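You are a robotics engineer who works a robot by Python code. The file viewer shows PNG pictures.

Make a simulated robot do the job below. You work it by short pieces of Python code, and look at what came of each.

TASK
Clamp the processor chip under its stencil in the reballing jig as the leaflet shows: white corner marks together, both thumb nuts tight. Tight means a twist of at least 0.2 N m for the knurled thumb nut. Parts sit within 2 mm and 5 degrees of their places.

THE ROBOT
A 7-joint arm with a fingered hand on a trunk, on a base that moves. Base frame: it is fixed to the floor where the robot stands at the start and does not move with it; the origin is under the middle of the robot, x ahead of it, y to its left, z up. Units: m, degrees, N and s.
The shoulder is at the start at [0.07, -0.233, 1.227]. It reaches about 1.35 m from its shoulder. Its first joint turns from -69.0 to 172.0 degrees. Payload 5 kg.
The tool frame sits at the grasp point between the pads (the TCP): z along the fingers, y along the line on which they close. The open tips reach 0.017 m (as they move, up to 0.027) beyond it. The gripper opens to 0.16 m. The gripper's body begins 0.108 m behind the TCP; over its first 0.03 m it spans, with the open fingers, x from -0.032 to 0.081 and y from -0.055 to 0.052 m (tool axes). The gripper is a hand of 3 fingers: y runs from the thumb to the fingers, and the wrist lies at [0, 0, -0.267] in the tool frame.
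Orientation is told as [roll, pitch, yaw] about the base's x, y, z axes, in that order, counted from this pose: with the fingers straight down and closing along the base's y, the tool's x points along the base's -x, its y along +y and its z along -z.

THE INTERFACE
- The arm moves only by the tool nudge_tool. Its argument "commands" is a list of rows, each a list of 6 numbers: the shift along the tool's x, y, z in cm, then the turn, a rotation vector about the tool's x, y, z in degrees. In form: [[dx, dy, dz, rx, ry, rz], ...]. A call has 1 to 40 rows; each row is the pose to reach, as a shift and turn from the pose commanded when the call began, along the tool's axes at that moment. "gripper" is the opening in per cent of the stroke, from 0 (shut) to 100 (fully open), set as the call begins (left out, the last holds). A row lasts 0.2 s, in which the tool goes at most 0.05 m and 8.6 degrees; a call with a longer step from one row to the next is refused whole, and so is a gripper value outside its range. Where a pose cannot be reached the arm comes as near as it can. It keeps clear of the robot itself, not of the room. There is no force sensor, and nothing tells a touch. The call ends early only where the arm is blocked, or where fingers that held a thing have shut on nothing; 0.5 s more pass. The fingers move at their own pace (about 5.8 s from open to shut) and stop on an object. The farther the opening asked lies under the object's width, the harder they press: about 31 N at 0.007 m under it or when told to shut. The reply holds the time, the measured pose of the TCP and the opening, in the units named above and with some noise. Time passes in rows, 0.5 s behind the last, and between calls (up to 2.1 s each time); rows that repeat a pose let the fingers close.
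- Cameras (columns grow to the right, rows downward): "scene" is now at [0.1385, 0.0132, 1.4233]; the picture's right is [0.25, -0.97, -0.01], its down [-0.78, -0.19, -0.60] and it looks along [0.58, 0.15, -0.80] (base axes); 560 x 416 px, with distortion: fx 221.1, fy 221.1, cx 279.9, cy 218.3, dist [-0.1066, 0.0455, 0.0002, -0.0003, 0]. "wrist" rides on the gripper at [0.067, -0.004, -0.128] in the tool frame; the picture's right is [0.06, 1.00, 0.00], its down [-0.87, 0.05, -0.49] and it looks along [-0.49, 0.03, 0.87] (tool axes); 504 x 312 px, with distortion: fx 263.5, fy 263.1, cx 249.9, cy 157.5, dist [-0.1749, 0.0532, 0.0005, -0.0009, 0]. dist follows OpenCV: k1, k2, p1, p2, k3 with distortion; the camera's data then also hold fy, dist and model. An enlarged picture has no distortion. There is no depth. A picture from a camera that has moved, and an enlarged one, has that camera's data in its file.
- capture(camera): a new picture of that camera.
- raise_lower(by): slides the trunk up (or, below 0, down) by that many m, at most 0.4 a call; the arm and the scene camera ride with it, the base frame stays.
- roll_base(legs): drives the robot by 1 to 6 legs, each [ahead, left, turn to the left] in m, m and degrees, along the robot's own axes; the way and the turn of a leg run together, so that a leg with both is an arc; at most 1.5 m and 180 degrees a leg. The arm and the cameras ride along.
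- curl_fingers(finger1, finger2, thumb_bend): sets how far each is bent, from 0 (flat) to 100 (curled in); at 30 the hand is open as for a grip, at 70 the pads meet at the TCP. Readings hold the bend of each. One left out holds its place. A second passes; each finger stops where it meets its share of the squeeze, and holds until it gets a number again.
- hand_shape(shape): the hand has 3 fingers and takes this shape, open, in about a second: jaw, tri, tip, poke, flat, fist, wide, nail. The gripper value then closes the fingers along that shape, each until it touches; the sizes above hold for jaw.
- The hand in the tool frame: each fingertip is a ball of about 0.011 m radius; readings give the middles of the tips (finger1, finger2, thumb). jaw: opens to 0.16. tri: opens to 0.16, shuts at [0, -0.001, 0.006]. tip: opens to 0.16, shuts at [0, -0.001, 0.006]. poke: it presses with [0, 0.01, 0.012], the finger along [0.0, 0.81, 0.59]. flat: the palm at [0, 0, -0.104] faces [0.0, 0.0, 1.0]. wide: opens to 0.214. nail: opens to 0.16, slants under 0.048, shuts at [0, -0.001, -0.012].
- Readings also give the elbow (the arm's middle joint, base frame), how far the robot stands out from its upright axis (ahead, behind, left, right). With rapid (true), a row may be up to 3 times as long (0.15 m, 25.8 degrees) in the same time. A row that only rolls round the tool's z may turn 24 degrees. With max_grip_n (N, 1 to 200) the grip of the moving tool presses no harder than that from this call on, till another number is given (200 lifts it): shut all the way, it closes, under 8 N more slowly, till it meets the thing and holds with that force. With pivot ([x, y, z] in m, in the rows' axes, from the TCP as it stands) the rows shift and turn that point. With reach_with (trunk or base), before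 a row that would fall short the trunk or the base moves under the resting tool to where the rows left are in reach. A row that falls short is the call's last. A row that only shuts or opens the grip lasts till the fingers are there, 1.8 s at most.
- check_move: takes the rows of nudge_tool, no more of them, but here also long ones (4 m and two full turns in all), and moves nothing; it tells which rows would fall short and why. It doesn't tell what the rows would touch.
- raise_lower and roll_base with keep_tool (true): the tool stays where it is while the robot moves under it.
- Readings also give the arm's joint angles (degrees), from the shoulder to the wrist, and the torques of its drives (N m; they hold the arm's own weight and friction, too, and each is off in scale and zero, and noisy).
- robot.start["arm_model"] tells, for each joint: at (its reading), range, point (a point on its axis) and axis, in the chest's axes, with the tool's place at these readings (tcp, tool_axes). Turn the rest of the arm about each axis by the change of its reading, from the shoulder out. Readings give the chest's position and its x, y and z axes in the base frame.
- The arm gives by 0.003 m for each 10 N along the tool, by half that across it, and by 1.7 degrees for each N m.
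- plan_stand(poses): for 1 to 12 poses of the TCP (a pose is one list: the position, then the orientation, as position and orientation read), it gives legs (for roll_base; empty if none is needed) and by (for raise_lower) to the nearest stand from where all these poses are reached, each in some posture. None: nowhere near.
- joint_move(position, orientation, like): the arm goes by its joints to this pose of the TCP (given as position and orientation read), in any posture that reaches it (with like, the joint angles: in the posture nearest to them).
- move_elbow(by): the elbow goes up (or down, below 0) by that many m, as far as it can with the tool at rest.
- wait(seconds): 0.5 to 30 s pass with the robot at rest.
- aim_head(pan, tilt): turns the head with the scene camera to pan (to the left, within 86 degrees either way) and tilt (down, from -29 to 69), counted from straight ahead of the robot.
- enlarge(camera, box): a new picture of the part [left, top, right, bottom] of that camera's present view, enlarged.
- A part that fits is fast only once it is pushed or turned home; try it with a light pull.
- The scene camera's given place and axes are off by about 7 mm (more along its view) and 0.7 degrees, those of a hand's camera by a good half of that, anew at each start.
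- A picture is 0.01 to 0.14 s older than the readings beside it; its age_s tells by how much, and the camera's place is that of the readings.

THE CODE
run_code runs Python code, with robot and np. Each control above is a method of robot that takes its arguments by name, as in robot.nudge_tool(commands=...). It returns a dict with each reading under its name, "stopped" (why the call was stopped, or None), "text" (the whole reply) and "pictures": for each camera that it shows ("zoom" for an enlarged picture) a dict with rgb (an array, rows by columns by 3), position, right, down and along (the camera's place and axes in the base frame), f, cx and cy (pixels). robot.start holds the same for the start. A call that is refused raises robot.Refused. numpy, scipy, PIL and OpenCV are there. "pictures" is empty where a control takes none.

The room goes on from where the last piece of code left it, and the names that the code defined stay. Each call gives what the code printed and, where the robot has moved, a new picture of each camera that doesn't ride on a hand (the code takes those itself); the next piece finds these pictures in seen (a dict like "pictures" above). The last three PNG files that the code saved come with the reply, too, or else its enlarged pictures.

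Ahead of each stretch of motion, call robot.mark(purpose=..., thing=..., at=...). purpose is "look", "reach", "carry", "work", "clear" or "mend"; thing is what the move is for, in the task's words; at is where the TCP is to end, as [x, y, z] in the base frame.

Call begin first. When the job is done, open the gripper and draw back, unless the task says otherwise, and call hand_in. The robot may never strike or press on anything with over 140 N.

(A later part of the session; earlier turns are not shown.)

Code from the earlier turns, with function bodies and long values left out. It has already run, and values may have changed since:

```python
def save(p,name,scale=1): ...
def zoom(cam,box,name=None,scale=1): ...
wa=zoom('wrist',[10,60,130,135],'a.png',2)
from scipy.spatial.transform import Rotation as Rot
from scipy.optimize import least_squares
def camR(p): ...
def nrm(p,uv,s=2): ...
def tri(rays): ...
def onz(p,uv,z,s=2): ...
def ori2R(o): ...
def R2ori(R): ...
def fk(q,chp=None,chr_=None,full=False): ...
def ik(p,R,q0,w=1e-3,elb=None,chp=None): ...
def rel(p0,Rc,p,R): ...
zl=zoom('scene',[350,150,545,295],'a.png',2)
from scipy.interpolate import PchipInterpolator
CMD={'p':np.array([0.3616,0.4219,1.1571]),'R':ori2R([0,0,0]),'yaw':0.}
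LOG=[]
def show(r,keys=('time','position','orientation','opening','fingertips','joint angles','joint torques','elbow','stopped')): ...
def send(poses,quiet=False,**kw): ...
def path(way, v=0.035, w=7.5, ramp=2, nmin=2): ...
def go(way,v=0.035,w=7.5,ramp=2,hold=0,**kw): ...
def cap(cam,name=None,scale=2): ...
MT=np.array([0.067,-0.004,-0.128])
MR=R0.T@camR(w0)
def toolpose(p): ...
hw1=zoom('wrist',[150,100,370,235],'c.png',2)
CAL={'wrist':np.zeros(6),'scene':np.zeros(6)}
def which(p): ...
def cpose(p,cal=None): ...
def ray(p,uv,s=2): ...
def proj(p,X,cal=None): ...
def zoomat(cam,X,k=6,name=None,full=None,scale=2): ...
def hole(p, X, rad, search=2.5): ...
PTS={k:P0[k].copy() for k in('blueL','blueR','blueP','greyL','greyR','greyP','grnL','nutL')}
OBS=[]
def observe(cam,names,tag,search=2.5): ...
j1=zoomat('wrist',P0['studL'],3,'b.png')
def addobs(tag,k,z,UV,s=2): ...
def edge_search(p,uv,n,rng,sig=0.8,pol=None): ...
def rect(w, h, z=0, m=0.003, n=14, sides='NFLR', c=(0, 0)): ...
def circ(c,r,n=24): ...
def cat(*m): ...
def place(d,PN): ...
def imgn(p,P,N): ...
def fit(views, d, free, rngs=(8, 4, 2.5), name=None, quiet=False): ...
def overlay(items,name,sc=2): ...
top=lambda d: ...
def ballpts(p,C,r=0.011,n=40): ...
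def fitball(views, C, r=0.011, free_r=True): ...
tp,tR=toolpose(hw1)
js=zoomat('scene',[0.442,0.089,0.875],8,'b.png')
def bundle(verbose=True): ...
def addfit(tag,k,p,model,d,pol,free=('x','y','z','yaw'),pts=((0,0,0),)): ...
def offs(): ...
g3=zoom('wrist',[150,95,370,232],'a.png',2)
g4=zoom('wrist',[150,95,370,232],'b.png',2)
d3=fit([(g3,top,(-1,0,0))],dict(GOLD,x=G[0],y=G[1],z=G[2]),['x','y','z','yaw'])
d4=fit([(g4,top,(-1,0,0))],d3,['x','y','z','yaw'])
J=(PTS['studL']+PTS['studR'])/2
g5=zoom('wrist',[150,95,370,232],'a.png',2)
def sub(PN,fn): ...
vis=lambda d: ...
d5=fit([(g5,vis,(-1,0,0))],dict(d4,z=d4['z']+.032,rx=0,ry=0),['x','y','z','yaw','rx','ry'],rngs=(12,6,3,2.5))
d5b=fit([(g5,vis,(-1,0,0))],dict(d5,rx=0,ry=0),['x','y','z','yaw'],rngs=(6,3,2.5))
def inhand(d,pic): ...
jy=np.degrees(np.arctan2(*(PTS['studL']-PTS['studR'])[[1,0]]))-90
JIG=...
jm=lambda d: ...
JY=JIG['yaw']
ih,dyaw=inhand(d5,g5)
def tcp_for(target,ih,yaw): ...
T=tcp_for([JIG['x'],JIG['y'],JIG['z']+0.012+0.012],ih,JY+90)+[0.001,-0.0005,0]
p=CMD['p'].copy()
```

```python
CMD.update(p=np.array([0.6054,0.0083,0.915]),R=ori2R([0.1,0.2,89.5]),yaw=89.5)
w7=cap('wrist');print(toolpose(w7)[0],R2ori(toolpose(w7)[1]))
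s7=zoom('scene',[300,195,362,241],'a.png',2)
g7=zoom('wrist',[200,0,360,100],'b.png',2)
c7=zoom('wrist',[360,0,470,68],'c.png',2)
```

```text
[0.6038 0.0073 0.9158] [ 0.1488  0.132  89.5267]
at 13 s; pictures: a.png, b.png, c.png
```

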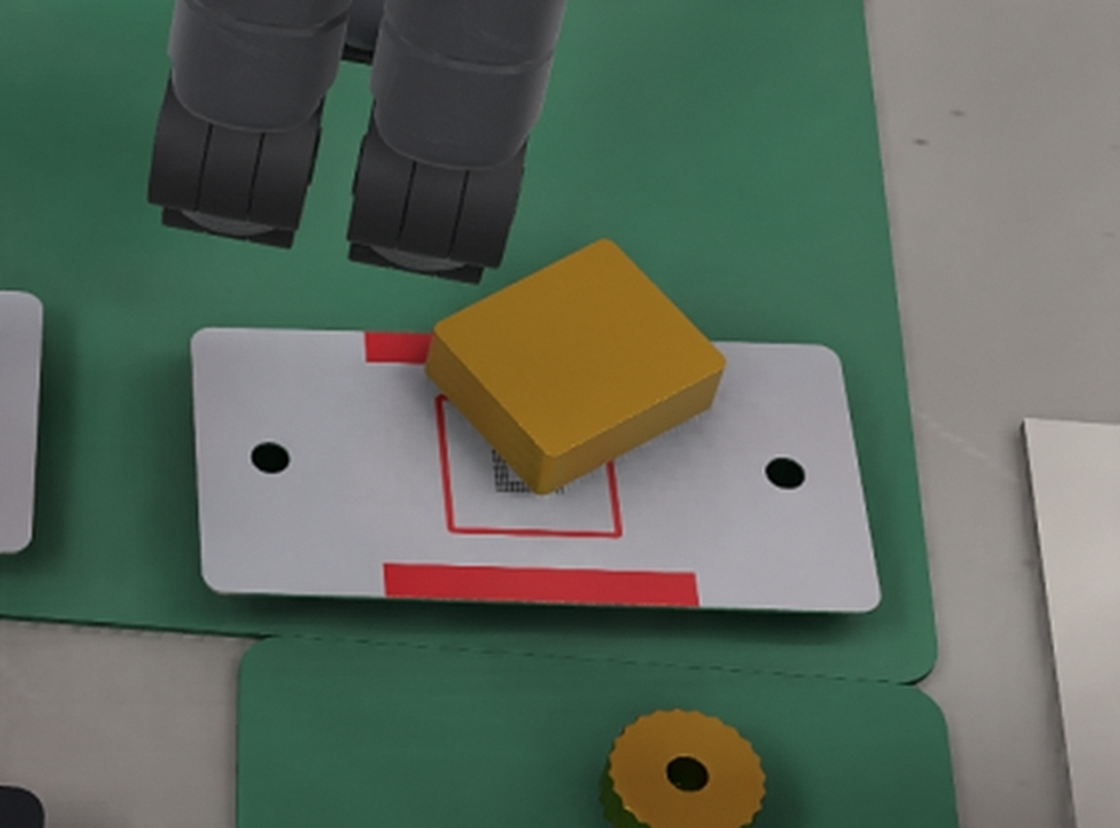

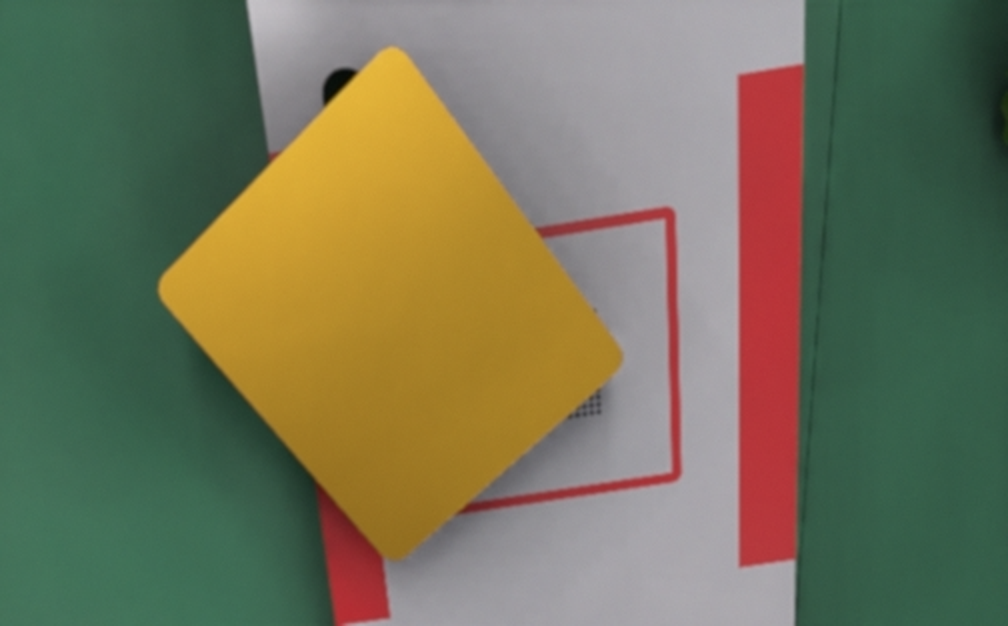

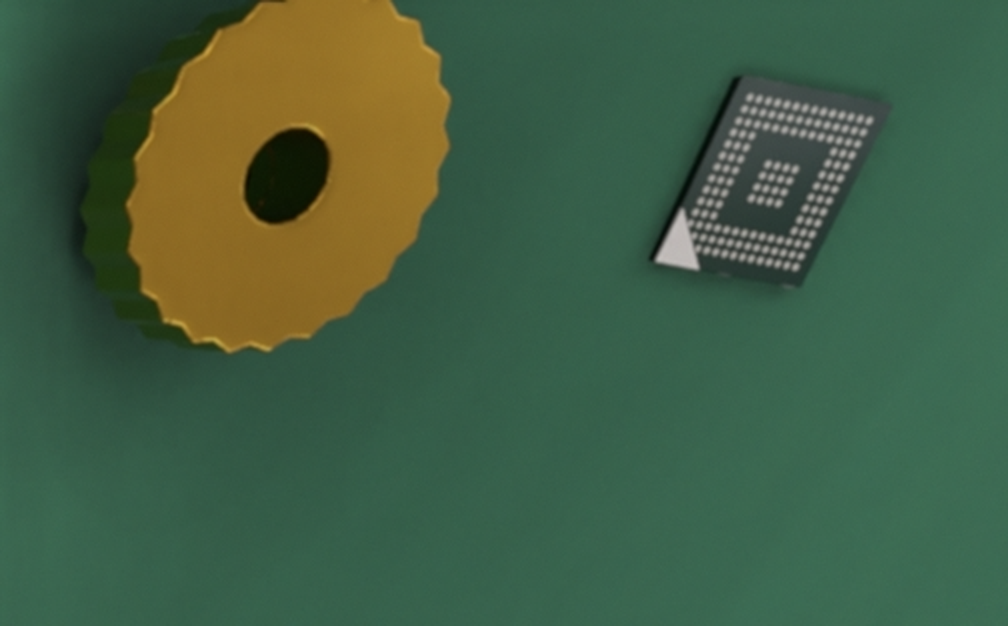

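```python
d4=fit([(g4,vis,(-1,0,0))],dict(d3,rx=0,ry=0),['x','y','z','yaw','rx','ry'],rngs=(12,6,3,2.5));print('closed',inhand(d4,g4))
def ball1(p,c,r,arc,fixx=True):
    tp_,tR_=toolpose(p);x=np.array(c,float)
    for rng in (12,6,3):
        uv=proj(p,ballpts(p,tp_+tR_@x,r,72));n=uv-uv.mean(0);n/=np.linalg.norm(n,axis=1)[:,None];ang=np.degrees(np.arctan2(n[:,1],n[:,0]))
        e,ok=edge_search(p,uv,n,rng);ok&=((ang-arc[0])%360)<=((arc[1]-arc[0])%360)
        s=least_squares(lambda y:((proj(p,ballpts(p,tp_+tR_@[c[0],*y],r,72))-e)*n).sum(1)[ok],x[1:],x_scale=1e-3,loss='cauchy');x[1:]=s.x
    return x
for nm,p_,ys in(('g3',g3,(.0333,-.035)),('g4',g4,(.023,-.026)),('g5',g5,(.022,-.027))):
    print(nm,ball1(p_,[.0152,ys[0],-.016],.0103,(110,230)),ball1(p_,[-.0147,ys[0],-.016],.0103,(100,210)),ball1(p_,[0,ys[1],-.0165],.0126,(-20,90)))
c=np.mean([onz(s7,uv,0.876) for uv in [(606,236),(730,362),(547,457),(430,326)]],0)
UP=fit([(g7,top,(-1,0,1)),(s7,lambda d:rect(d['w'],d['h'],sides='FR'),(-1,0,1))],dict(x=c[0],y=c[1],z=c[2],yaw=47,w=.0402,h=.0343),['x','y','z','yaw'],rngs=(14,8,4,2.5))
print(np.array(UP['x']),[onz(s7,uv,0.8639) for uv in((270,457),(785,473))],PTS['redL'],PTS['redR'])
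c=(onz(s7,(270,457),.8639)+onz(s7,(785,473),.8639))/2
RED=fit([(s7,lambda d:sub(rect(d['w'],d['h'],m=.006,n=24),lambda q:q[0]<.028 or q[1]>.03 or q[1]<-.04),(-1,0,0))],dict(x=c[0],y=c[1],z=.8639,yaw=11.7,w=.116,h=.058),['x','y','yaw','w','h'])
Rr=Rot.from_euler('z',RED['yaw'],degrees=True).as_matrix();print('insert in stencil frame',(np.array([UP['x']-RED['x'],UP['y']-RED['y'],UP['z']-RED['z']]))@Rr)
zoom('scene',[270,20,420,215],'a.png',2);zoom('wrist',[170,190,340,312],'b.png',2);zoom('wrist',[200,100,310,185],'c.png',2);
```

```text
{'x': 0.671, 'y': -0.0458, 'z': 0.8659, 'yaw': -6.4496, 'w': 0.0402, 'h': 0.0343, 't': 0.0117, 'rx': -0.3388, 'ry': 0.6539} med res 0.01 n 72
closed (array([-0.0002, -0.0009, -0.0125]), np.float64(-89.83097791921989))
g3 [ 0.0152  0.0334 -0.0159] [-0.0147  0.0335 -0.0167] [ 0.     -0.0346 -0.0165]
g4 [ 0.0152  0.0237 -0.0163] [-0.0147  0.0236 -0.0172] [ 0.    -0.027 -0.018]
g5 [ 0.0152  0.0225 -0.0153] [-0.0147  0.0226 -0.0162] [ 0.     -0.0267 -0.0163]
{'x': 0.5951, 'y': -0.0403, 'z': 0.8778, 'yaw': 45.116, 'w': 0.0402, 'h': 0.0343} med res 0.77 n 84
0.5950611750561635 [array([0.5686, 0.0082, 0.8639]), array([ 0.5872, -0.08  ,  0.8639])] [0.5718 0.0083 0.8591] [ 0.5867 -0.0798  0.8642]
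{'x': 0.5778, 'y': -0.0359, 'z': 0.8639, 'yaw': 11.9453, 'w': 0.1163, 'h': 0.0581} med res 0.03 n 80
insert in stencil frame [ 0.016  -0.0079  0.0139]
at 13 s; pictures: a.png, b.png, c.png
```

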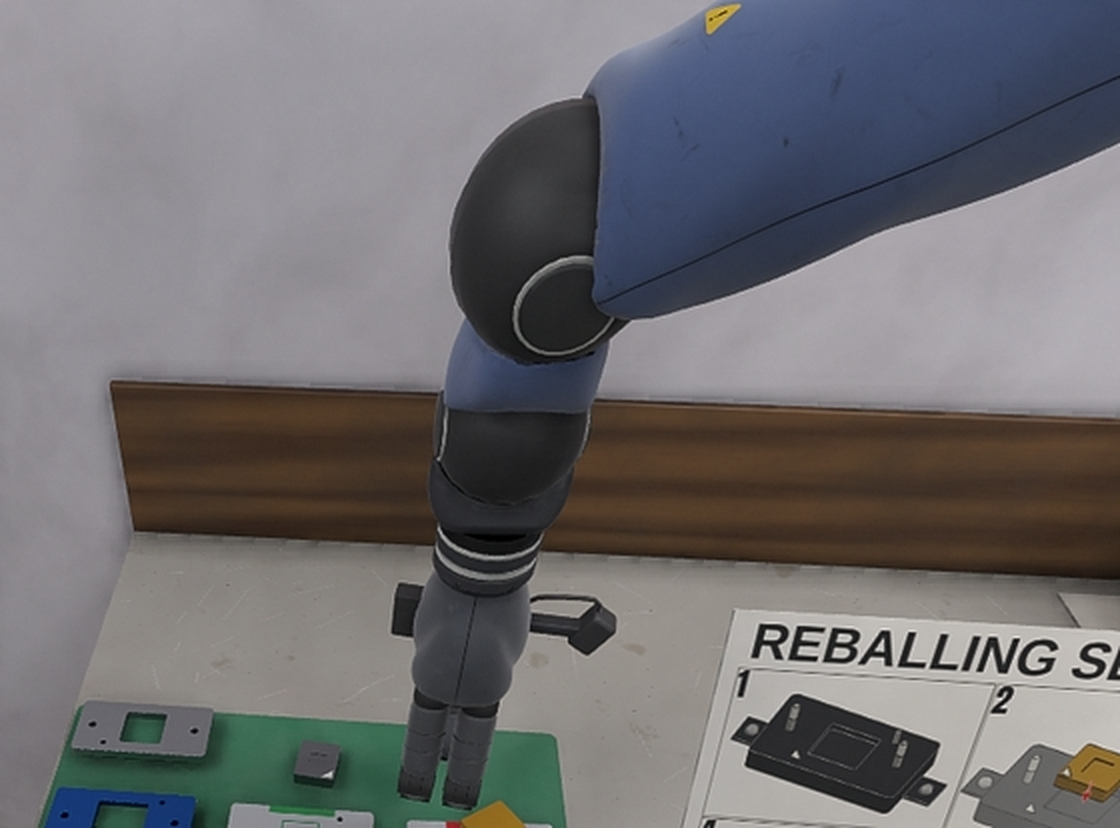

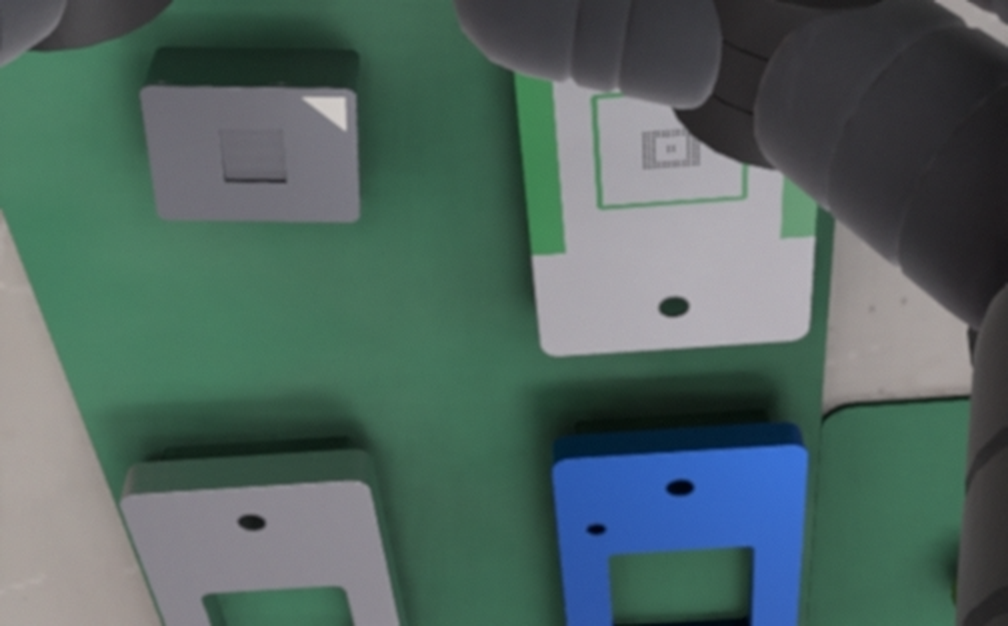

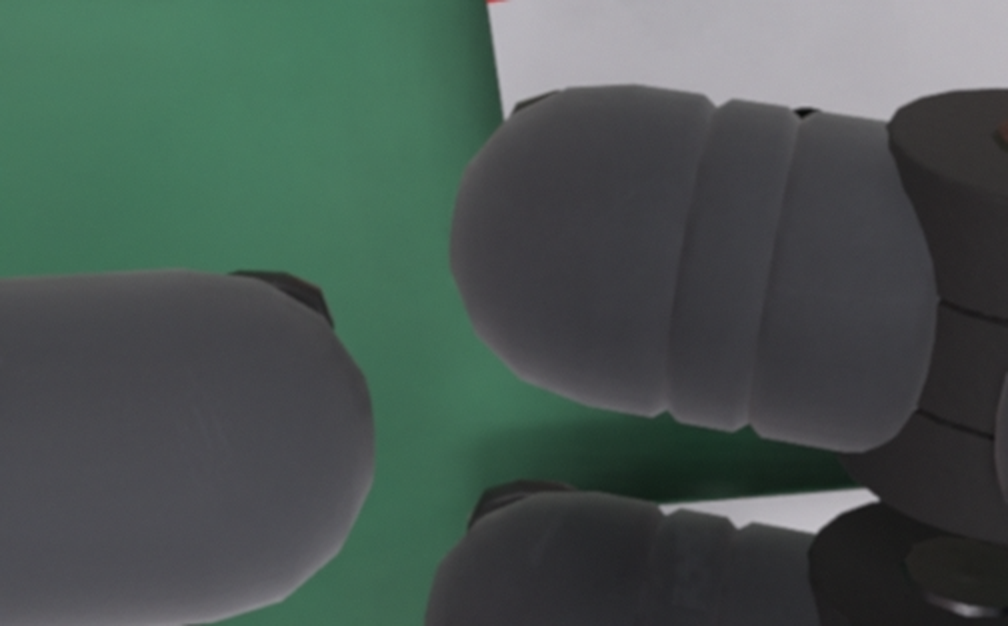

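```python
UPs=fit([(s7,lambda d:rect(d['w'],d['h'],sides='FR'),(-1,0,1))],dict(UP,z=.8759),['x','y','yaw'])
UPw=fit([(g7,top,(-1,0,1))],UP,['x','y','z','yaw'])
TH=np.array([0,-0.0285,0.001]);F1=np.array([0.015,0.0255,0.002]);PM=(TH+F1)/2   # in my camera-tool frame
nt=(F1-TH)/np.linalg.norm(F1-TH);zt=np.array([0,0,1.])-nt*nt[2];zt/=np.linalg.norm(zt);BT=np.array([np.cross(nt,zt),nt,zt]).T
def pinchR(psi,tau,el=0):
    c,s=np.cos(np.radians(psi)),np.sin(np.radians(psi));n=np.array([-c,-s,np.tan(np.radians(el))]);n/=np.linalg.norm(n)
    z=np.array([-s,c,0])*np.sin(np.radians(tau))-np.array([0,0,1])*np.cos(np.radians(tau));z-=n*(z@n);z/=np.linalg.norm(z)
    return np.array([np.cross(n,z),n,z]).T@BT.T
A=onz(zl,(84,697),0.853);B=onz(zl,(992,785),0.853);uu=(B-A)/np.linalg.norm(B-A);o,d=ray(zl,(234,81));TL=o+d*((A-o)@uu)/(d@uu);print(A,B,TL)
LEAF=np.array([A+(TL-A)*a+(B-A)*b for a in np.linspace(0,1,31) for b in np.linspace(0,1,43)])
def segd(a,b,P=LEAF):
    t=np.clip((P-a)@(b-a)/((b-a)@(b-a)),0,1);return np.linalg.norm(P-a-t[:,None]*(b-a),axis=1).min()
q0=np.array(LOG[-1][2]['joint angles'])
pc=np.array([0.602,-0.048,0.873])
for psi,tau,P in((45,55,pc),(45,45,pc),(45,-55,pc),(20,-35,[.67,-.04,.885]),(45,-35,[.67,-.04,.885])):
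    R=pinchR(psi,tau);p=np.array(P)-R@PM
    for elb in(None,1.5,1.4,1.3,1.2):
        q,c=ik(p,R,q0,elb=elb,w=.05 if elb is None else 1e-3);pts=fk(q,full=True)[2]
        print(psi,tau,elb,q.round(0),round(c,3),'elbow',pts[3].round(2),'wrist',pts[5].round(2),'clear',round(segd(pts[3],pts[5]),3),round(segd(pts[5],p),3),round(segd(pts[1],pts[3]),3))
```

```text
{'x': 0.597, 'y': -0.0408, 'z': 0.8759, 'yaw': 45.2274, 'w': 0.0402, 'h': 0.0343} med res 0.0 n 28
{'x': 0.5947, 'y': -0.0401, 'z': 0.8759, 'yaw': 45.0894, 'w': 0.0402, 'h': 0.0343} med res 0.21 n 56
[ 0.428  -0.1512  0.853 ] [ 0.4906 -0.5747  0.853 ] [ 0.5832 -0.1283  1.1125]
45 55 None [ 105.   37. -127.  105.  -32.   55.  -39.] 0.002 elbow [ 0.53 -0.54  1.33] wrist [ 0.76 -0.2   1.03] clear 0.064 0.158 0.241
45 55 1.5 [ 115.   28. -147.  105.   -5.   57.  -26.] 0.038 elbow [ 0.54 -0.48  1.41] wrist [ 0.76 -0.2   1.03] clear 0.09 0.158 0.309
45 55 1.4 [ 114.   30. -145.  105.   -8.   57.  -28.] 0.0 elbow [ 0.54 -0.49  1.4 ] wrist [ 0.76 -0.2   1.03] clear 0.087 0.158 0.302
45 55 1.3 [ 102.   38. -122.  104.  -39.   54.  -42.] 0.0 elbow [ 0.53 -0.55  1.3 ] wrist [ 0.76 -0.2   1.03] clear 0.055 0.158 0.221
45 55 1.2 [ 87.  41. -99. 102. -62.  48. -52.] 0.0 elbow [ 0.52 -0.57  1.2 ] wrist [ 0.76 -0.2   1.03] clear 0.012 0.158 0.156
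45 45 None [ 109.   35. -127.  108.  -36.   46.  -39.] 0.002 elbow [ 0.53 -0.53  1.36] wrist [ 0.74 -0.17  1.07] clear 0.079 0.146 0.269
45 45 1.5 [ 119.   26. -147.  109.  -11.   49.  -28.] 0.012 elbow [ 0.53 -0.46  1.45] wrist [ 0.74 -0.17  1.07] clear 0.098 0.146 0.342
45 45 1.4 [ 114.   32. -136.  109.  -26.   48.  -34.] 0.0 elbow [ 0.53 -0.51  1.4 ] wrist [ 0.74 -0.17  1.07] clear 0.088 0.146 0.306
45 45 1.3 [ 101.   38. -115.  108.  -49.   44.  -43.] 0.0 elbow [ 0.53 -0.56  1.3 ] wrist [ 0.74 -0.17  1.07] clear 0.062 0.146 0.222
45 45 1.2 [ 87.  41. -94. 106. -68.  38. -49.] 0.0 elbow [ 0.52 -0.57  1.2 ] wrist [ 0.74 -0.17  1.07] clear 0.023 0.146 0.154
45 -55 None [ 119.  -23. -135.  124.  -84.   -2.   17.] 0.004 elbow [0.53 0.01 1.45] wrist [0.45 0.11 1.02] clear 0.239 0.163 0.336
45 -55 1.5 [ 119.  -23. -135.  124.  -84.   -2.   17.] 0.016 elbow [0.53 0.01 1.45] wrist [0.45 0.11 1.02] clear 0.239 0.163 0.337
45 -55 1.4 [ 119.  -23. -135.  124.  -84.   -2.   17.] 0.013 elbow [0.53 0.01 1.45] wrist [0.45 0.11 1.02] clear 0.239 0.163 0.336
45 -55 1.3 [ 119.  -23. -135.  124.  -84.   -2.   17.] 0.101 elbow [0.53 0.01 1.45] wrist [0.45 0.11 1.02] clear 0.239 0.163 0.336
45 -55 1.2 [ 119.  -23. -135.  124.  -84.   -2.   17.] 0.279 elbow [0.53 0.01 1.45] wrist [0.45 0.11 1.02] clear 0.239 0.163 0.336
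20 -35 None [ 120.   -7. -132.  109.  -74.   15.    8.] 0.0 elbow [ 0.56 -0.13  1.48] wrist [0.62 0.11 1.1 ] clear 0.197 0.206 0.341
20 -35 1.5 [ 123.   -9. -135.  109.  -70.   16.    9.] 0.0 elbow [ 0.55 -0.12  1.5 ] wrist [0.62 0.11 1.1 ] clear 0.204 0.206 0.354
20 -35 1.4 [ 115.   -3. -126.  108.  -84.   11.    6.] 0.008 elbow [ 0.59 -0.17  1.44] wrist [0.62 0.11 1.1 ] clear 0.178 0.206 0.304
20 -35 1.3 [ 115.   -3. -126.  108.  -84.   11.    6.] 0.089 elbow [ 0.59 -0.17  1.44] wrist [0.62 0.11 1.1 ] clear 0.178 0.206 0.304
20 -35 1.2 [ 115.   -3. -126.  108.  -84.   11.    6.] 0.261 elbow [ 0.59 -0.17  1.44] wrist [0.62 0.11 1.1 ] clear 0.178 0.206 0.304
45 -35 None [ 123.   -6. -132.  119.  -70.   -1.   -5.] 0.0 elbow [ 0.55 -0.15  1.51] wrist [0.56 0.08 1.1 ] clear 0.175 0.179 0.359
45 -35 1.5 [ 122.   -5. -131.  119.  -71.   -1.   -5.] 0.0 elbow [ 0.56 -0.16  1.5 ] wrist [0.56 0.08 1.1 ] clear 0.172 0.179 0.353
45 -35 1.4 [ 114.    1. -123.  118.  -84.   -5.   -7.] 0.006 elbow [ 0.59 -0.21  1.44] wrist [0.56 0.08 1.1 ] clear 0.148 0.179 0.302
45 -35 1.3 [ 114.    1. -123.  118.  -84.   -6.   -7.] 0.084 elbow [ 0.59 -0.21  1.44] wrist [0.56 0.08 1.1 ] clear 0.148 0.179 0.302
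45 -35 1.2 [ 114.    1. -123.  118.  -84.   -6.   -7.] 0.252 elbow [ 0.59 -0.21  1.44] wrist [0.56 0.08 1.1 ] clear 0.148 0.179 0.302
at 13 s; pictures: none, as the robot has not moved
```

```python
def gpath(way,piv=np.zeros(3),v=0.03,w=7.5,ramp=2):
    # way: list of (position of the point piv, R)
    Rc=CMD['R'];W=np.array([[*(CMD['p']+Rc@piv),0,0,0]]+[[*p,*Rot.from_matrix(Rc.T@R).as_rotvec(degrees=True)] for p,R in way])
    cost=lambda D:np.maximum(np.linalg.norm(D[:,:3],axis=1)/v,np.linalg.norm(D[:,3:],axis=1)/w)+1e-9
    s=np.r_[0,np.cumsum(cost(np.diff(W,axis=0)))];Dn=PchipInterpolator(s,W)(np.linspace(0,s[-1],600));sd=np.r_[0,np.cumsum(cost(np.diff(Dn,axis=0)))]
    n=1
    while True:
        k=np.arange(n);sp=np.minimum(1,np.minimum(k+1,n-k)/(ramp+1))
        if sp.sum()>=sd[-1]:break
        n+=1
    t=np.cumsum(sp)/sp.sum()*sd[-1];Q=np.array([np.interp(t,sd,Dn[:,i]) for i in range(6)]).T;out=[];y0=CMD['yaw']
    for q in Q:
        R=Rc@Rot.from_rotvec(q[3:],degrees=True).as_matrix();o=R2ori(R);o[2]=y0+(o[2]-y0+180)%360-180;y0=o[2];out.append((q[:3]-R@piv,list(o)))
    return out
def chk(ps): print(robot.check_move(commands=[[float(x) for x in rel(CMD['p'],CMD['R'],p,ori2R(o))] for p,o in ps])['text'])
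psi=45.1;ax=np.array([-np.sin(np.radians(psi)),np.cos(np.radians(psi)),0])
PC=np.array([0.5963,-0.0395,0.8639+0.009])-0.010*ax
Rg=pinchR(psi,48,3)
ps=gpath([(PC+[0,0,0.032],Rg)],PM);chk(ps);print(len(ps))
robot.mark(purpose='mend',thing='gold chip insert, lying upside down',at=[float(x) for x in PC])
r=robot.hand_shape(shape='tip');show(r)
r=send(ps,gripper=31,max_grip_n=8)
def clear(r):
    pts=fk(np.array(r['joint angles']),full=True)[2];wr=np.array(r['position'])-0.267*ori2R(r['orientation'])[:,2];print('forearm axis to leaflet',round(segd(np.array(r['elbow']),wr),3))
clear(r);offs()
w8=cap('wrist','a.png')
```

```text
every row is in reach
fingertips at the last pose, as now bent (base frame): [[0.603, -0.066, 0.913], [0.596, -0.046, 0.934], [0.621, -0.042, 0.918]]
10
time=13.8; position=[0.6058, 0.0083, 0.9148]; orientation=[0.3, 0.1, 89.5]; opening=0.15; fingertips=[[0.0146, 0.083, 0.0095], [-0.0148, 0.0832, 0.0091], [-0.0004, -0.0866, 0.0069]]; joint angles=[120.9, 15.9, -120.5, 121.4, -57.7, 14.7, 12.3]; joint torques=[45.88, 3.4, 11.43, -7.1, -0.45, 0.04, -0.12]; elbow=[0.5506, -0.3561, 1.4902]; stopped=None
cmd [ 0.6012 -0.0431  0.9115] [ 21.35 -44.29 109.92]
time=16.3; position=[0.6001, -0.0439, 0.9129]; orientation=[20.8, -44.4, 110.4]; opening=0.0506; fingertips=[[0.0155, 0.0345, 0.0062], [-0.0155, 0.0343, 0.0059], [-0.0001, -0.0384, 0.0049]]; joint angles=[108.6, 35.7, -123.1, 108.2, -40.4, 50.5, -36.4]; joint torques=[49.25, -2.8, 14.4, -4.6, 0.81, 1.16, -0.17]; elbow=[0.5264, -0.5374, 1.3591]; stopped=None
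forearm axis to leaflet 0.095
actual [ 0.6008 -0.0428  0.9109] [ 20.96 -44.45 110.24] cmd-actual mm [ 0.4 -0.3  0.6] -0.32
at 16 s; pictures: scene, a.png
```

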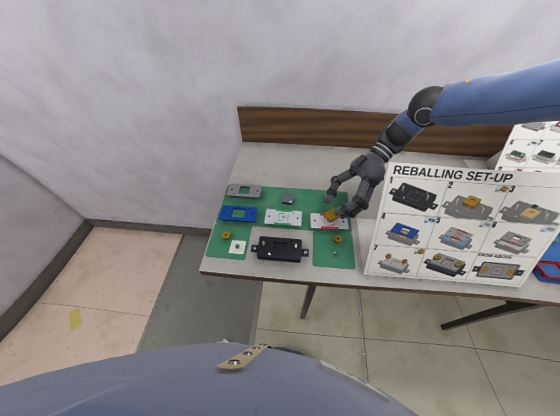

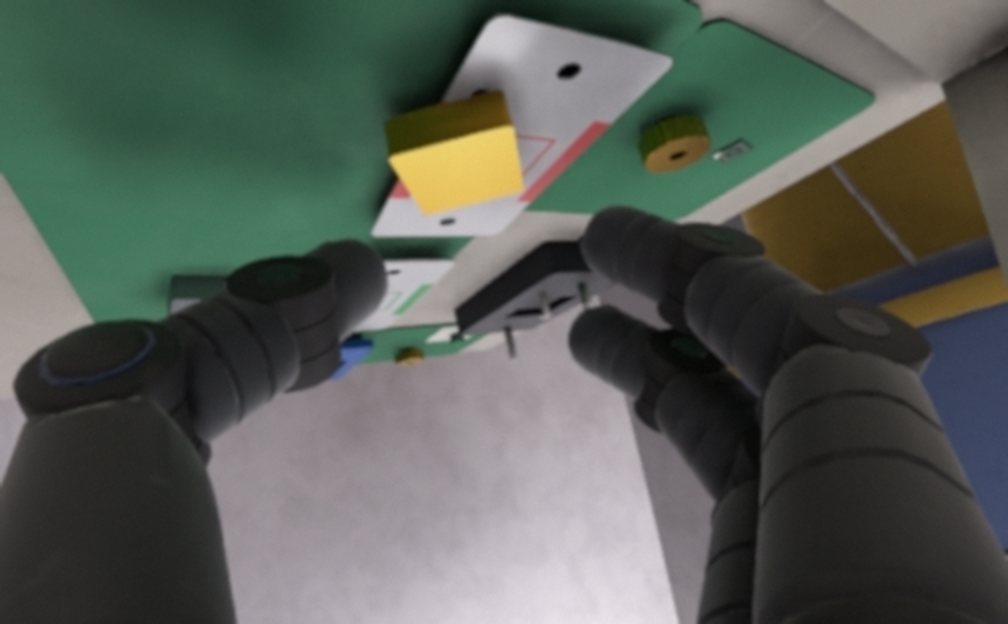

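```python
g8=zoom('wrist',[175,30,315,117],'a.png',2);f8=zoom('wrist',[140,80,350,210],'b.png',2);s8=zoom('scene',[305,180,367,226],'c.png',2);j8=zoom('wrist',[215,115,315,185])
r8=zoomat('wrist',PTS['redR'],5);n8=zoomat('wrist',PTS['nutR'],5)
```

```text
at 16 s; pictures: a.png, b.png, c.png
```

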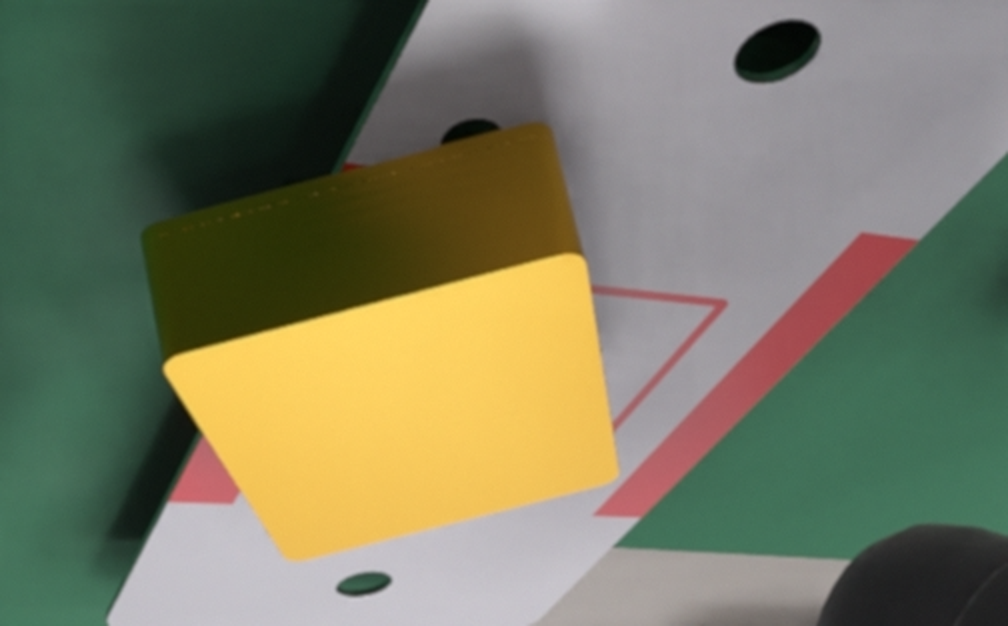

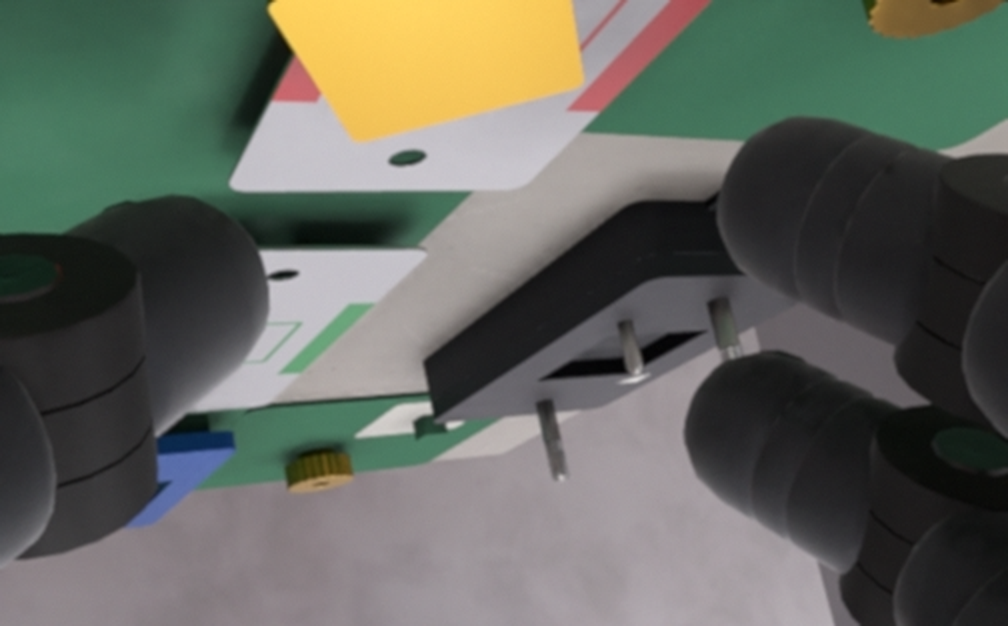

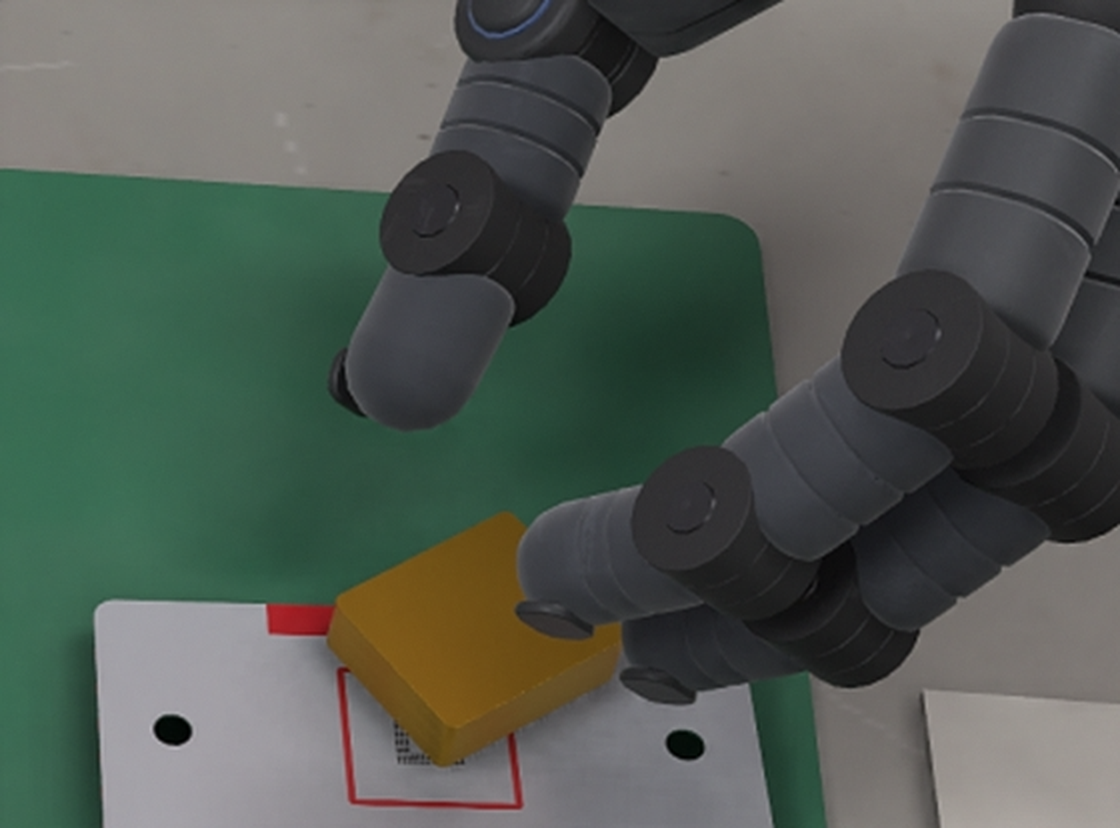

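```python
VP={}
def vkey(p): return tuple(np.round(np.r_[p['position'],p['right']],4))
def cpose(p,cal=None):
    c=(cal or CAL)[which(p)]
    if '_R' not in p: p['_R']=camR(p);p['_k']=vkey(p)
    R=p['_R'];o=np.array(p['position'])+R@c[:3];R2=R@Rot.from_rotvec(c[3:]).as_matrix()
    if p['_k'] in VP:
        v=VP[p['_k']];t=np.array(p['position'])-R@MR.T@MT;Q=Rot.from_rotvec(v[3:]).as_matrix();o=t+v[:3]+Q@(o-t);R2=Q@R2
    return o,R2
def toolpose(p,raw=False):
    R=camR(p)@MR.T;t=np.array(p['position'])-R@MT
    if not raw and vkey(p) in VP: v=VP[vkey(p)];return t+v[:3],Rot.from_rotvec(v[3:]).as_matrix()@R
    return t,R
for v_ in list(globals().values())+[o[2] for o in OBS]:
    if isinstance(v_,dict) and '_R' in v_: del v_['_R']
def bundle(verbose=True):
    names=sorted({o[1] for o in OBS});ix={k:i for i,k in enumerate(names)}
    sg=np.array([np.hypot(0.25,0.00005*z['f']/((PTS[k]-z['position'])@z['along']))*(2 if tag.endswith('m') else 1) for tag,k,z,c in OBS])
    O=np.array([o[2]['position'] for o in OBS]);RR=np.array([camR(o[2]) for o in OBS]);isw=np.array([which(o[2])=='wrist' for o in OBS]);I=np.array([ix[o[1]] for o in OBS])
    keys=list(dict.fromkeys(vkey(o[2]) for o in OBS if which(o[2])=='wrist'));K=np.array([keys.index(vkey(o[2])) for o in OBS if which(o[2])=='wrist']);TT=(O-RR@(MR.T@MT))[isw]
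    F=np.array([o[2]['f'] for o in OBS]);Cc=np.array([o[3]-[o[2]['cx'],o[2]['cy']] for o in OBS]);X0=np.array([PTS[k] for k in names]);nx=12+X0.size;k1=keys.index(vkey(hw1))
    def f(x):
        X=x[12:nx].reshape(-1,3);V=x[nx:].reshape(-1,6);Z=X[I].copy()
        Z[isw]=TT+Rot.from_rotvec(-V[K,3:]).apply(Z[isw]-TT-V[K,:3]);Y=np.einsum('ni,nij->nj',Z-O,RR)
        for m,c in((isw,x[:6]),(~isw,x[6:12])): Y[m]=(Y[m]-c[:3])@Rot.from_rotvec(c[3:]).as_matrix()
        e=(F[:,None]*Y[:,:2]/Y[:,2:]-Cc)/sg[:,None];b=(X[ix['ball2']]-tp-V[k1,:3])@tR
        lv=[(X[ix[a]][2]-X[ix[b_]][2])/3e-4 for a,b_ in(('studL','studR'),('nutL','nutR'),('grnL','redR'),('spot','spot3'),('blueL','blueR'),('redL','redR'))]
        return np.r_[e.ravel(),x[:3]/.004,x[3:6]/.005,x[6:9]/.007,x[9:12]/.01,(X-X0).ravel()/.05,(b-[0,-.0352,-.0128])/.0012,(V/[7e-4,7e-4,7e-4,1.5e-3,1.5e-3,1.5e-3]).ravel(),lv]
    s=least_squares(f,np.r_[CAL['wrist'],CAL['scene'],X0.ravel(),np.array([VP.get(k,np.zeros(6)) for k in keys]).ravel()],x_scale=1e-3,loss='soft_l1',f_scale=2);CAL['wrist']=s.x[:6];CAL['scene']=s.x[6:12]
    sd=np.sqrt(np.diag(np.linalg.inv(s.jac.T@s.jac)))
    for k in names: PTS[k]=s.x[12+3*ix[k]:15+3*ix[k]]
    for i,k in enumerate(keys): VP[k]=s.x[nx+6*i:nx+6*i+6];print('view',i,(VP[k]*1e3).round(1))
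    print('wrist',s.x[:6]*1e3,(sd[:6]*1e3).round(1));print('scene',s.x[6:12]*1e3,(sd[6:12]*1e3).round(1),'rms',np.sqrt(np.mean(s.fun[:2*len(OBS)]**2)));a_,b_=toolpose(hw1);print('balls',[(PTS['ball%d'%i]-a_)@b_ for i in range(3)])
    if verbose:
        for k in (names if verbose is True else verbose): print(k,PTS[k],(sd[12+3*ix[k]:15+3*ix[k]]*1e3).round(1),' '.join('%s:%.1f'%(o[0],np.hypot(*s.fun[2*i:2*i+2])) for i,o in enumerate(OBS) if o[1]==k))
PTS['redR2']=PTS['redR'].copy();PTS['redL2']=np.array([0.5686,0.0082,0.8639])
for k in('redR2','redL2'):
    for t_,z in(('s7',s7),('s8',s8)): OBS.append((t_,k,z,hole(z,PTS[k],.0034)))
addobs('w8m','redR2',g8,(777,51));addobs('w8m','redL2',g8,(363.5,583.5));addobs('w8m','studL',f8,(561,480));addobs('w8m','grnR',f8,(283,274.5));addobs('w8m','nutL',f8,(321,483))
OBS.append(('w7','nutR',c7,hole(c7,PTS['nutR'],.0034,4)))
UP=dict(UP,x=.596,z=.8759)
addfit('w7','up',g7,top,UPw,(-1,0,1),pts=((0,0,0),(.017,-.02,0),(-.017,.02,0)))
addfit('s7','up',s7,lambda d:rect(d['w'],d['h'],sides='FR'),UPs,(-1,0,1),free=('x','y','yaw'),pts=((0,0,0),(.017,-.02,0)))
U8=fit([(g8,top,(-1,0,1))],UP,['x','y','z','yaw'],rngs=(16,8,4,2.5))
addfit('w8','up',g8,top,U8,(-1,0,1),pts=((0,0,0),(.017,-.02,0),(-.017,.02,0)))
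OBS[:]=[o for o in OBS if o[3] is not None]
bundle()
```

```text
{'x': 0.5978, 'y': -0.0404, 'z': 0.8734, 'yaw': 45.0708, 'w': 0.0402, 'h': 0.0343} med res 0.04 n 56
view 0 [ 0.1  0.1 -0.   0.2  0.2 -0.1]
view 1 [-0.4 -0.1  0.8 -0.1  0.2  1.5]
view 2 [-0.7  0.2 -0.3  0.4  0.5  0. ]
view 3 [-0.2 -0.1  0.4 -0.1 -0.6  0.3]
view 4 [ 1.8 -0.1 -1.   0.4 -0.6 -1.7]
wrist [ 3.1186  0.9119  5.486   1.0816  4.7692 -0.8239] [0.9 0.9 1.  1.2 1.7 2. ]
scene [-0.3695 -3.4932  8.2373  0.4952  0.7017  1.5121] [1.5 1.5 1.7 1.7 1.9 1.8] rms 0.519743471471682
balls [array([ 0.0149,  0.0333, -0.0123]), array([-0.0149,  0.0336, -0.0128]), array([ 0.    , -0.0347, -0.0126])]
ball0 [0.4937 0.1393 1.0523] [0.9 0.7 1. ] w1m:0.0 s1m:0.0
ball1 [0.5118 0.1629 1.0528] [0.9 0.7 1. ] w1m:0.0 s1m:0.0
ball2 [0.5564 0.109  1.0523] [1.  0.6 1. ] w1m:0.1 s1m:0.2
blueL [0.5298 0.2958 0.8651] [0.8 0.6 1.1] s1:1.1 w0:0.3 s0:1.1
blueP [0.5608 0.2237 0.8652] [0.7 0.5 1. ] s1:0.5 w0:0.1 s0:0.9 w1:0.3
blueR [0.5431 0.207  0.8651] [0.7 0.5 1. ] s1:0.7 w0:0.3 s0:1.0 w1:0.5
gold0 [ 0.6691 -0.0464  0.8632] [0.9 0.8 1. ] w1:0.1 s1:0.7 w2:0.3
greyL [0.6287 0.3105 0.867 ] [0.7 0.5 1.1] s1:1.7 w0:0.2 s0:0.7 w1:0.5
greyP [0.611  0.2938 0.8671] [0.7 0.5 1.1] s1:0.7 w0:0.1 s0:0.3 w1:0.2
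greyR [0.6419 0.2216 0.8672] [0.7 0.5 1.1] w0:0.2 s0:0.6 w1:0.4
grnL [0.5512 0.1526 0.8603] [0.8 0.5 1. ] s1:0.8 w0:0.0 s0:1.0 w1:0.2 w2:0.1
grnP [0.582  0.0804 0.8603] [0.8 0.6 1. ] s1:0.5 s0:0.4 w1:0.3 w2:0.2
grnR [0.5643 0.0636 0.8603] [0.8 0.6 1. ] s1:0.4 s0:0.2 w1:0.0 w8m:0.2
gt_c [ 0.6568 -0.0268  0.8622] [1.1 0.9 1.4] s0m:1.1 w1m:0.6
gt_r [ 0.6557 -0.035   0.8626] [1.1 0.9 1.4] s0m:0.7 w1m:0.4
gt_t [ 0.6648 -0.0276  0.8631] [1.1 0.9 1.4] s0m:0.6 w1m:0.3
nutL [0.45   0.259  0.8641] [0.9 0.6 1. ] s1:0.5 w0:0.2 s0:0.3 w8m:0.2
nutR [ 0.5169 -0.0672  0.8641] [1.  0.9 1. ] s1:1.1 s0:0.5 w2:0.1 w7:0.5
pin [0.4687 0.0635 0.8831] [1.  0.7 1.1] s0m:0.6 w0m:0.6
post [0.4261 0.2145 0.8586] [0.9 0.7 1.1] s0m:3.9 w0m:1.8 w1m:0.6
redL [0.5677 0.0094 0.8604] [0.9 0.7 1.1] s1:0.1 s0:0.1
redL2 [0.5678 0.0093 0.8605] [0.9 0.7 1. ] s7:1.3 s8:1.4 w8m:0.1
redP [ 0.6026 -0.0611  0.8603] [1.  0.8 1. ] s1:0.4 s0:0.5 w2:0.3
redR [ 0.5858 -0.0788  0.8604] [1.  0.9 1. ] s1:0.3 s0:0.2 w2:0.1
redR2 [ 0.5858 -0.0789  0.8606] [1.  0.9 1. ] s7:1.1 s8:1.2 w8m:0.2
spot [0.3757 0.2362 0.8492] [1.  0.7 1.1] s0m:0.6 w0m:0.3 w1m:0.5
spot2 [0.3756 0.1894 0.8492] [1.  0.7 1.1] s0m:0.2 w0m:0.1 w1m:0.2
spot3 [0.4009 0.0865 0.8492] [1.  0.8 1.1] s0m:0.2 w0m:0.1
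studL [0.4376 0.1356 0.8952] [0.9 0.7 1. ] s0m:0.5 w0m:0.6 w1m:0.5 w8m:0.6
studR [0.4509 0.0467 0.8952] [1.  0.8 1. ] s0m:0.1 w0m:0.0
tri_c [0.4143 0.1163 0.8689] [1.  0.7 1.1] s0m:0.5 w0m:1.4 w1m:0.9
tri_r [0.4156 0.108  0.8694] [1.  0.7 1.1] s0m:0.6 w0m:0.6 w1m:0.3
tri_t [0.4229 0.1175 0.8693] [1.  0.7 1.1] s0m:1.5 w0m:0.8 w1m:1.2
up [ 0.5962 -0.0399  0.8725] [0.9 0.8 1. ] w7:0.3 s7:1.2 w8:0.4
up1 [ 0.6222 -0.0421  0.8724] [0.9 0.8 1. ] w7:0.4 s7:0.9 w8:0.4
up2 [ 0.5703 -0.0376  0.8726] [0.9 0.8 1. ] w7:0.2 w8:0.2
at 16 s; pictures: none, as the robot has not moved
```

```python
p8,R8=toolpose(f8);rd=LOG[-1][2];tips=p8+np.array(rd['fingertips'])@R8.T
b1=ball1(f8,[.015,.0345,.006],.0103,(130,280));b2=ball1(f8,[-.015,.0345,.006],.0103,(130,280));b3=ball1(f8,[0,-.038,.005],.0126,(-80,50));print(b1,b2,b3)
x2,_=fitball([(f8,(130,280)),(s8,(150,260))],tips[1],.0103);x3,_=fitball([(f8,(-80,50)),(s8,(20,130))],tips[2],.0126);print((x2[:3]-p8)@R8,x2[3],(x3[:3]-p8)@R8,x3[3])
U8=fit([(g8,top,(-1,0,1))],U8,['x','y','z','yaw'],rngs=(16,8,4,2.5))
RU=Rot.from_euler('z',U8['yaw'],degrees=True).as_matrix();UC=np.array([U8['x'],U8['y'],U8['z']-.012])
for nm,b in(('f1',b1),('f2',b2),('th',b3),('f1 closed',b1-[0,.009,0]),('th closed',b3+[0,.0095,0])): print(nm,((p8+R8@b-UC)@RU*1e3).round(1))
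overlay([(z,ballpts(z,p8+R8@b,r_)) for z in(f8,s8) for b,r_ in((b1,.0103),(b2,.0103),(b3,.0126))],'o.png')
```

```text
[0.015  0.035  0.0056] [-0.015   0.0352  0.0055] [ 0.     -0.0394  0.0044]
code16:61: RuntimeWarning: invalid value encountered in sqrt
  return C-d*r*r/D+r*np.sqrt(1-r*r/D/D)*(np.cos(t)[:,None]*a+np.sin(t)[:,None]*b)
[-0.0153  0.0353  0.0057] 0.010477762644945581 [ 0.0001 -0.0384  0.0041] 0.01165113167112408
{'x': 0.5954, 'y': -0.0388, 'z': 0.8717, 'yaw': 44.9131, 'w': 0.0402, 'h': 0.0343} med res 0.26 n 56
f1 [-37.3  -6.4  46.3]
f2 [-28.6  13.   67.4]
th [38.1 -9.6 38.6]
f1 closed [-28.7  -7.9  44. ]
th closed [29.1 -8.1 41. ]
at 16 s; pictures: none, as the robot has not moved
```

View /workdir/runs/start0/o.png

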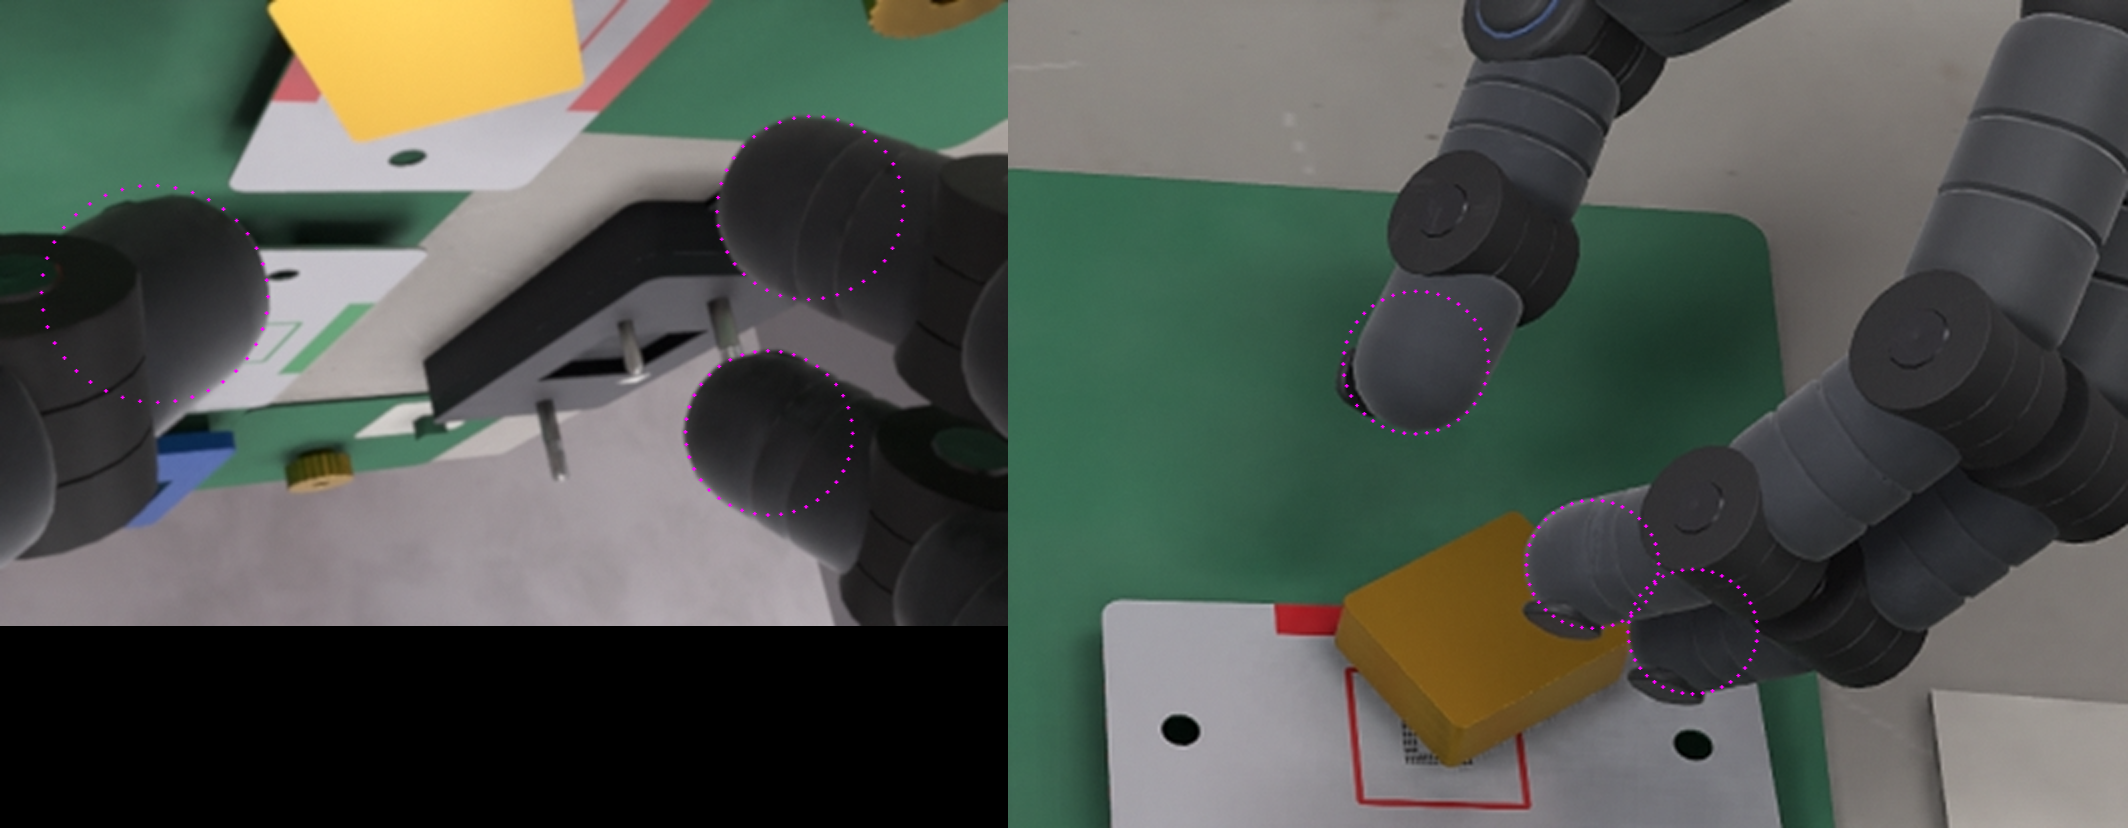

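```python
TH=np.array([0,-0.0285,0.0045]);F1=np.array([0.015,0.0250,0.0056]);PM=(TH+F1)/2
def shift(d,v=0.012,ramp=2,hold=0,**kw):
    ps=gpath([(CMD['p']+np.array(d),CMD['R'])],v=v,ramp=ramp);return send(ps+[ps[-1]]*hold,**kw)
r=shift(-0.0033*ax+[0,0,-0.032],v=0.01,hold=1);clear(r)
g9=zoom('wrist',[140,80,350,210],'a.png',2);s9=zoom('scene',[305,185,367,231],'b.png',2)
U8.update(w=.04,h=.0341)
U9=fit([(g9,top,(-1,0,1))],dict(U8,x=PTS['up'][0],y=PTS['up'][1],z=PTS['up'][2]),['x','y','z','yaw'],rngs=(16,8,4,2.5))
def rel_tips(U,pic,tl):
    p9,R9=toolpose(pic);RU=Rot.from_euler('xyz',[U.get('rx',0),U.get('ry',0),U['yaw']],degrees=True).as_matrix();UC=np.array([U['x'],U['y'],U['z']])-RU[:,2]*.012
    for nm,b in tl: print(nm,((p9+R9@b-UC)@RU*1e3).round(1))
rel_tips(U9,g9,(('f1',b1),('th',b3+[0,.001,0]),('F1',F1),('TH',TH)))
```

```text
cmd [ 0.6036 -0.0454  0.8795] [ 21.35 -44.29 109.92]
time=17.8; position=[0.6024, -0.0459, 0.8813]; orientation=[20.9, -44.4, 110.3]; opening=0.0501; fingertips=[[0.0154, 0.0347, 0.0061], [-0.0155, 0.0358, 0.0058], [0.0, -0.0368, 0.0052]]; joint angles=[106.9, 35.0, -124.9, 107.1, -39.1, 49.3, -37.8]; joint torques=[50.58, -2.01, 14.83, -3.64, 0.92, 1.06, -0.1]; elbow=[0.5328, -0.5256, 1.3464]; stopped=None
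forearm axis to leaflet 0.081
{'x': 0.5958, 'y': -0.0397, 'z': 0.872, 'yaw': 44.8305, 'w': 0.04, 'h': 0.0341} med res 0.22 n 56
f1 [-38.   -8.6  14.6]
th [ 36.5 -11.6   7.2]
F1 [-28.5 -10.2  12.1]
TH [27.  -9.9  9.7]
at 18 s; pictures: scene, a.png, b.png
```

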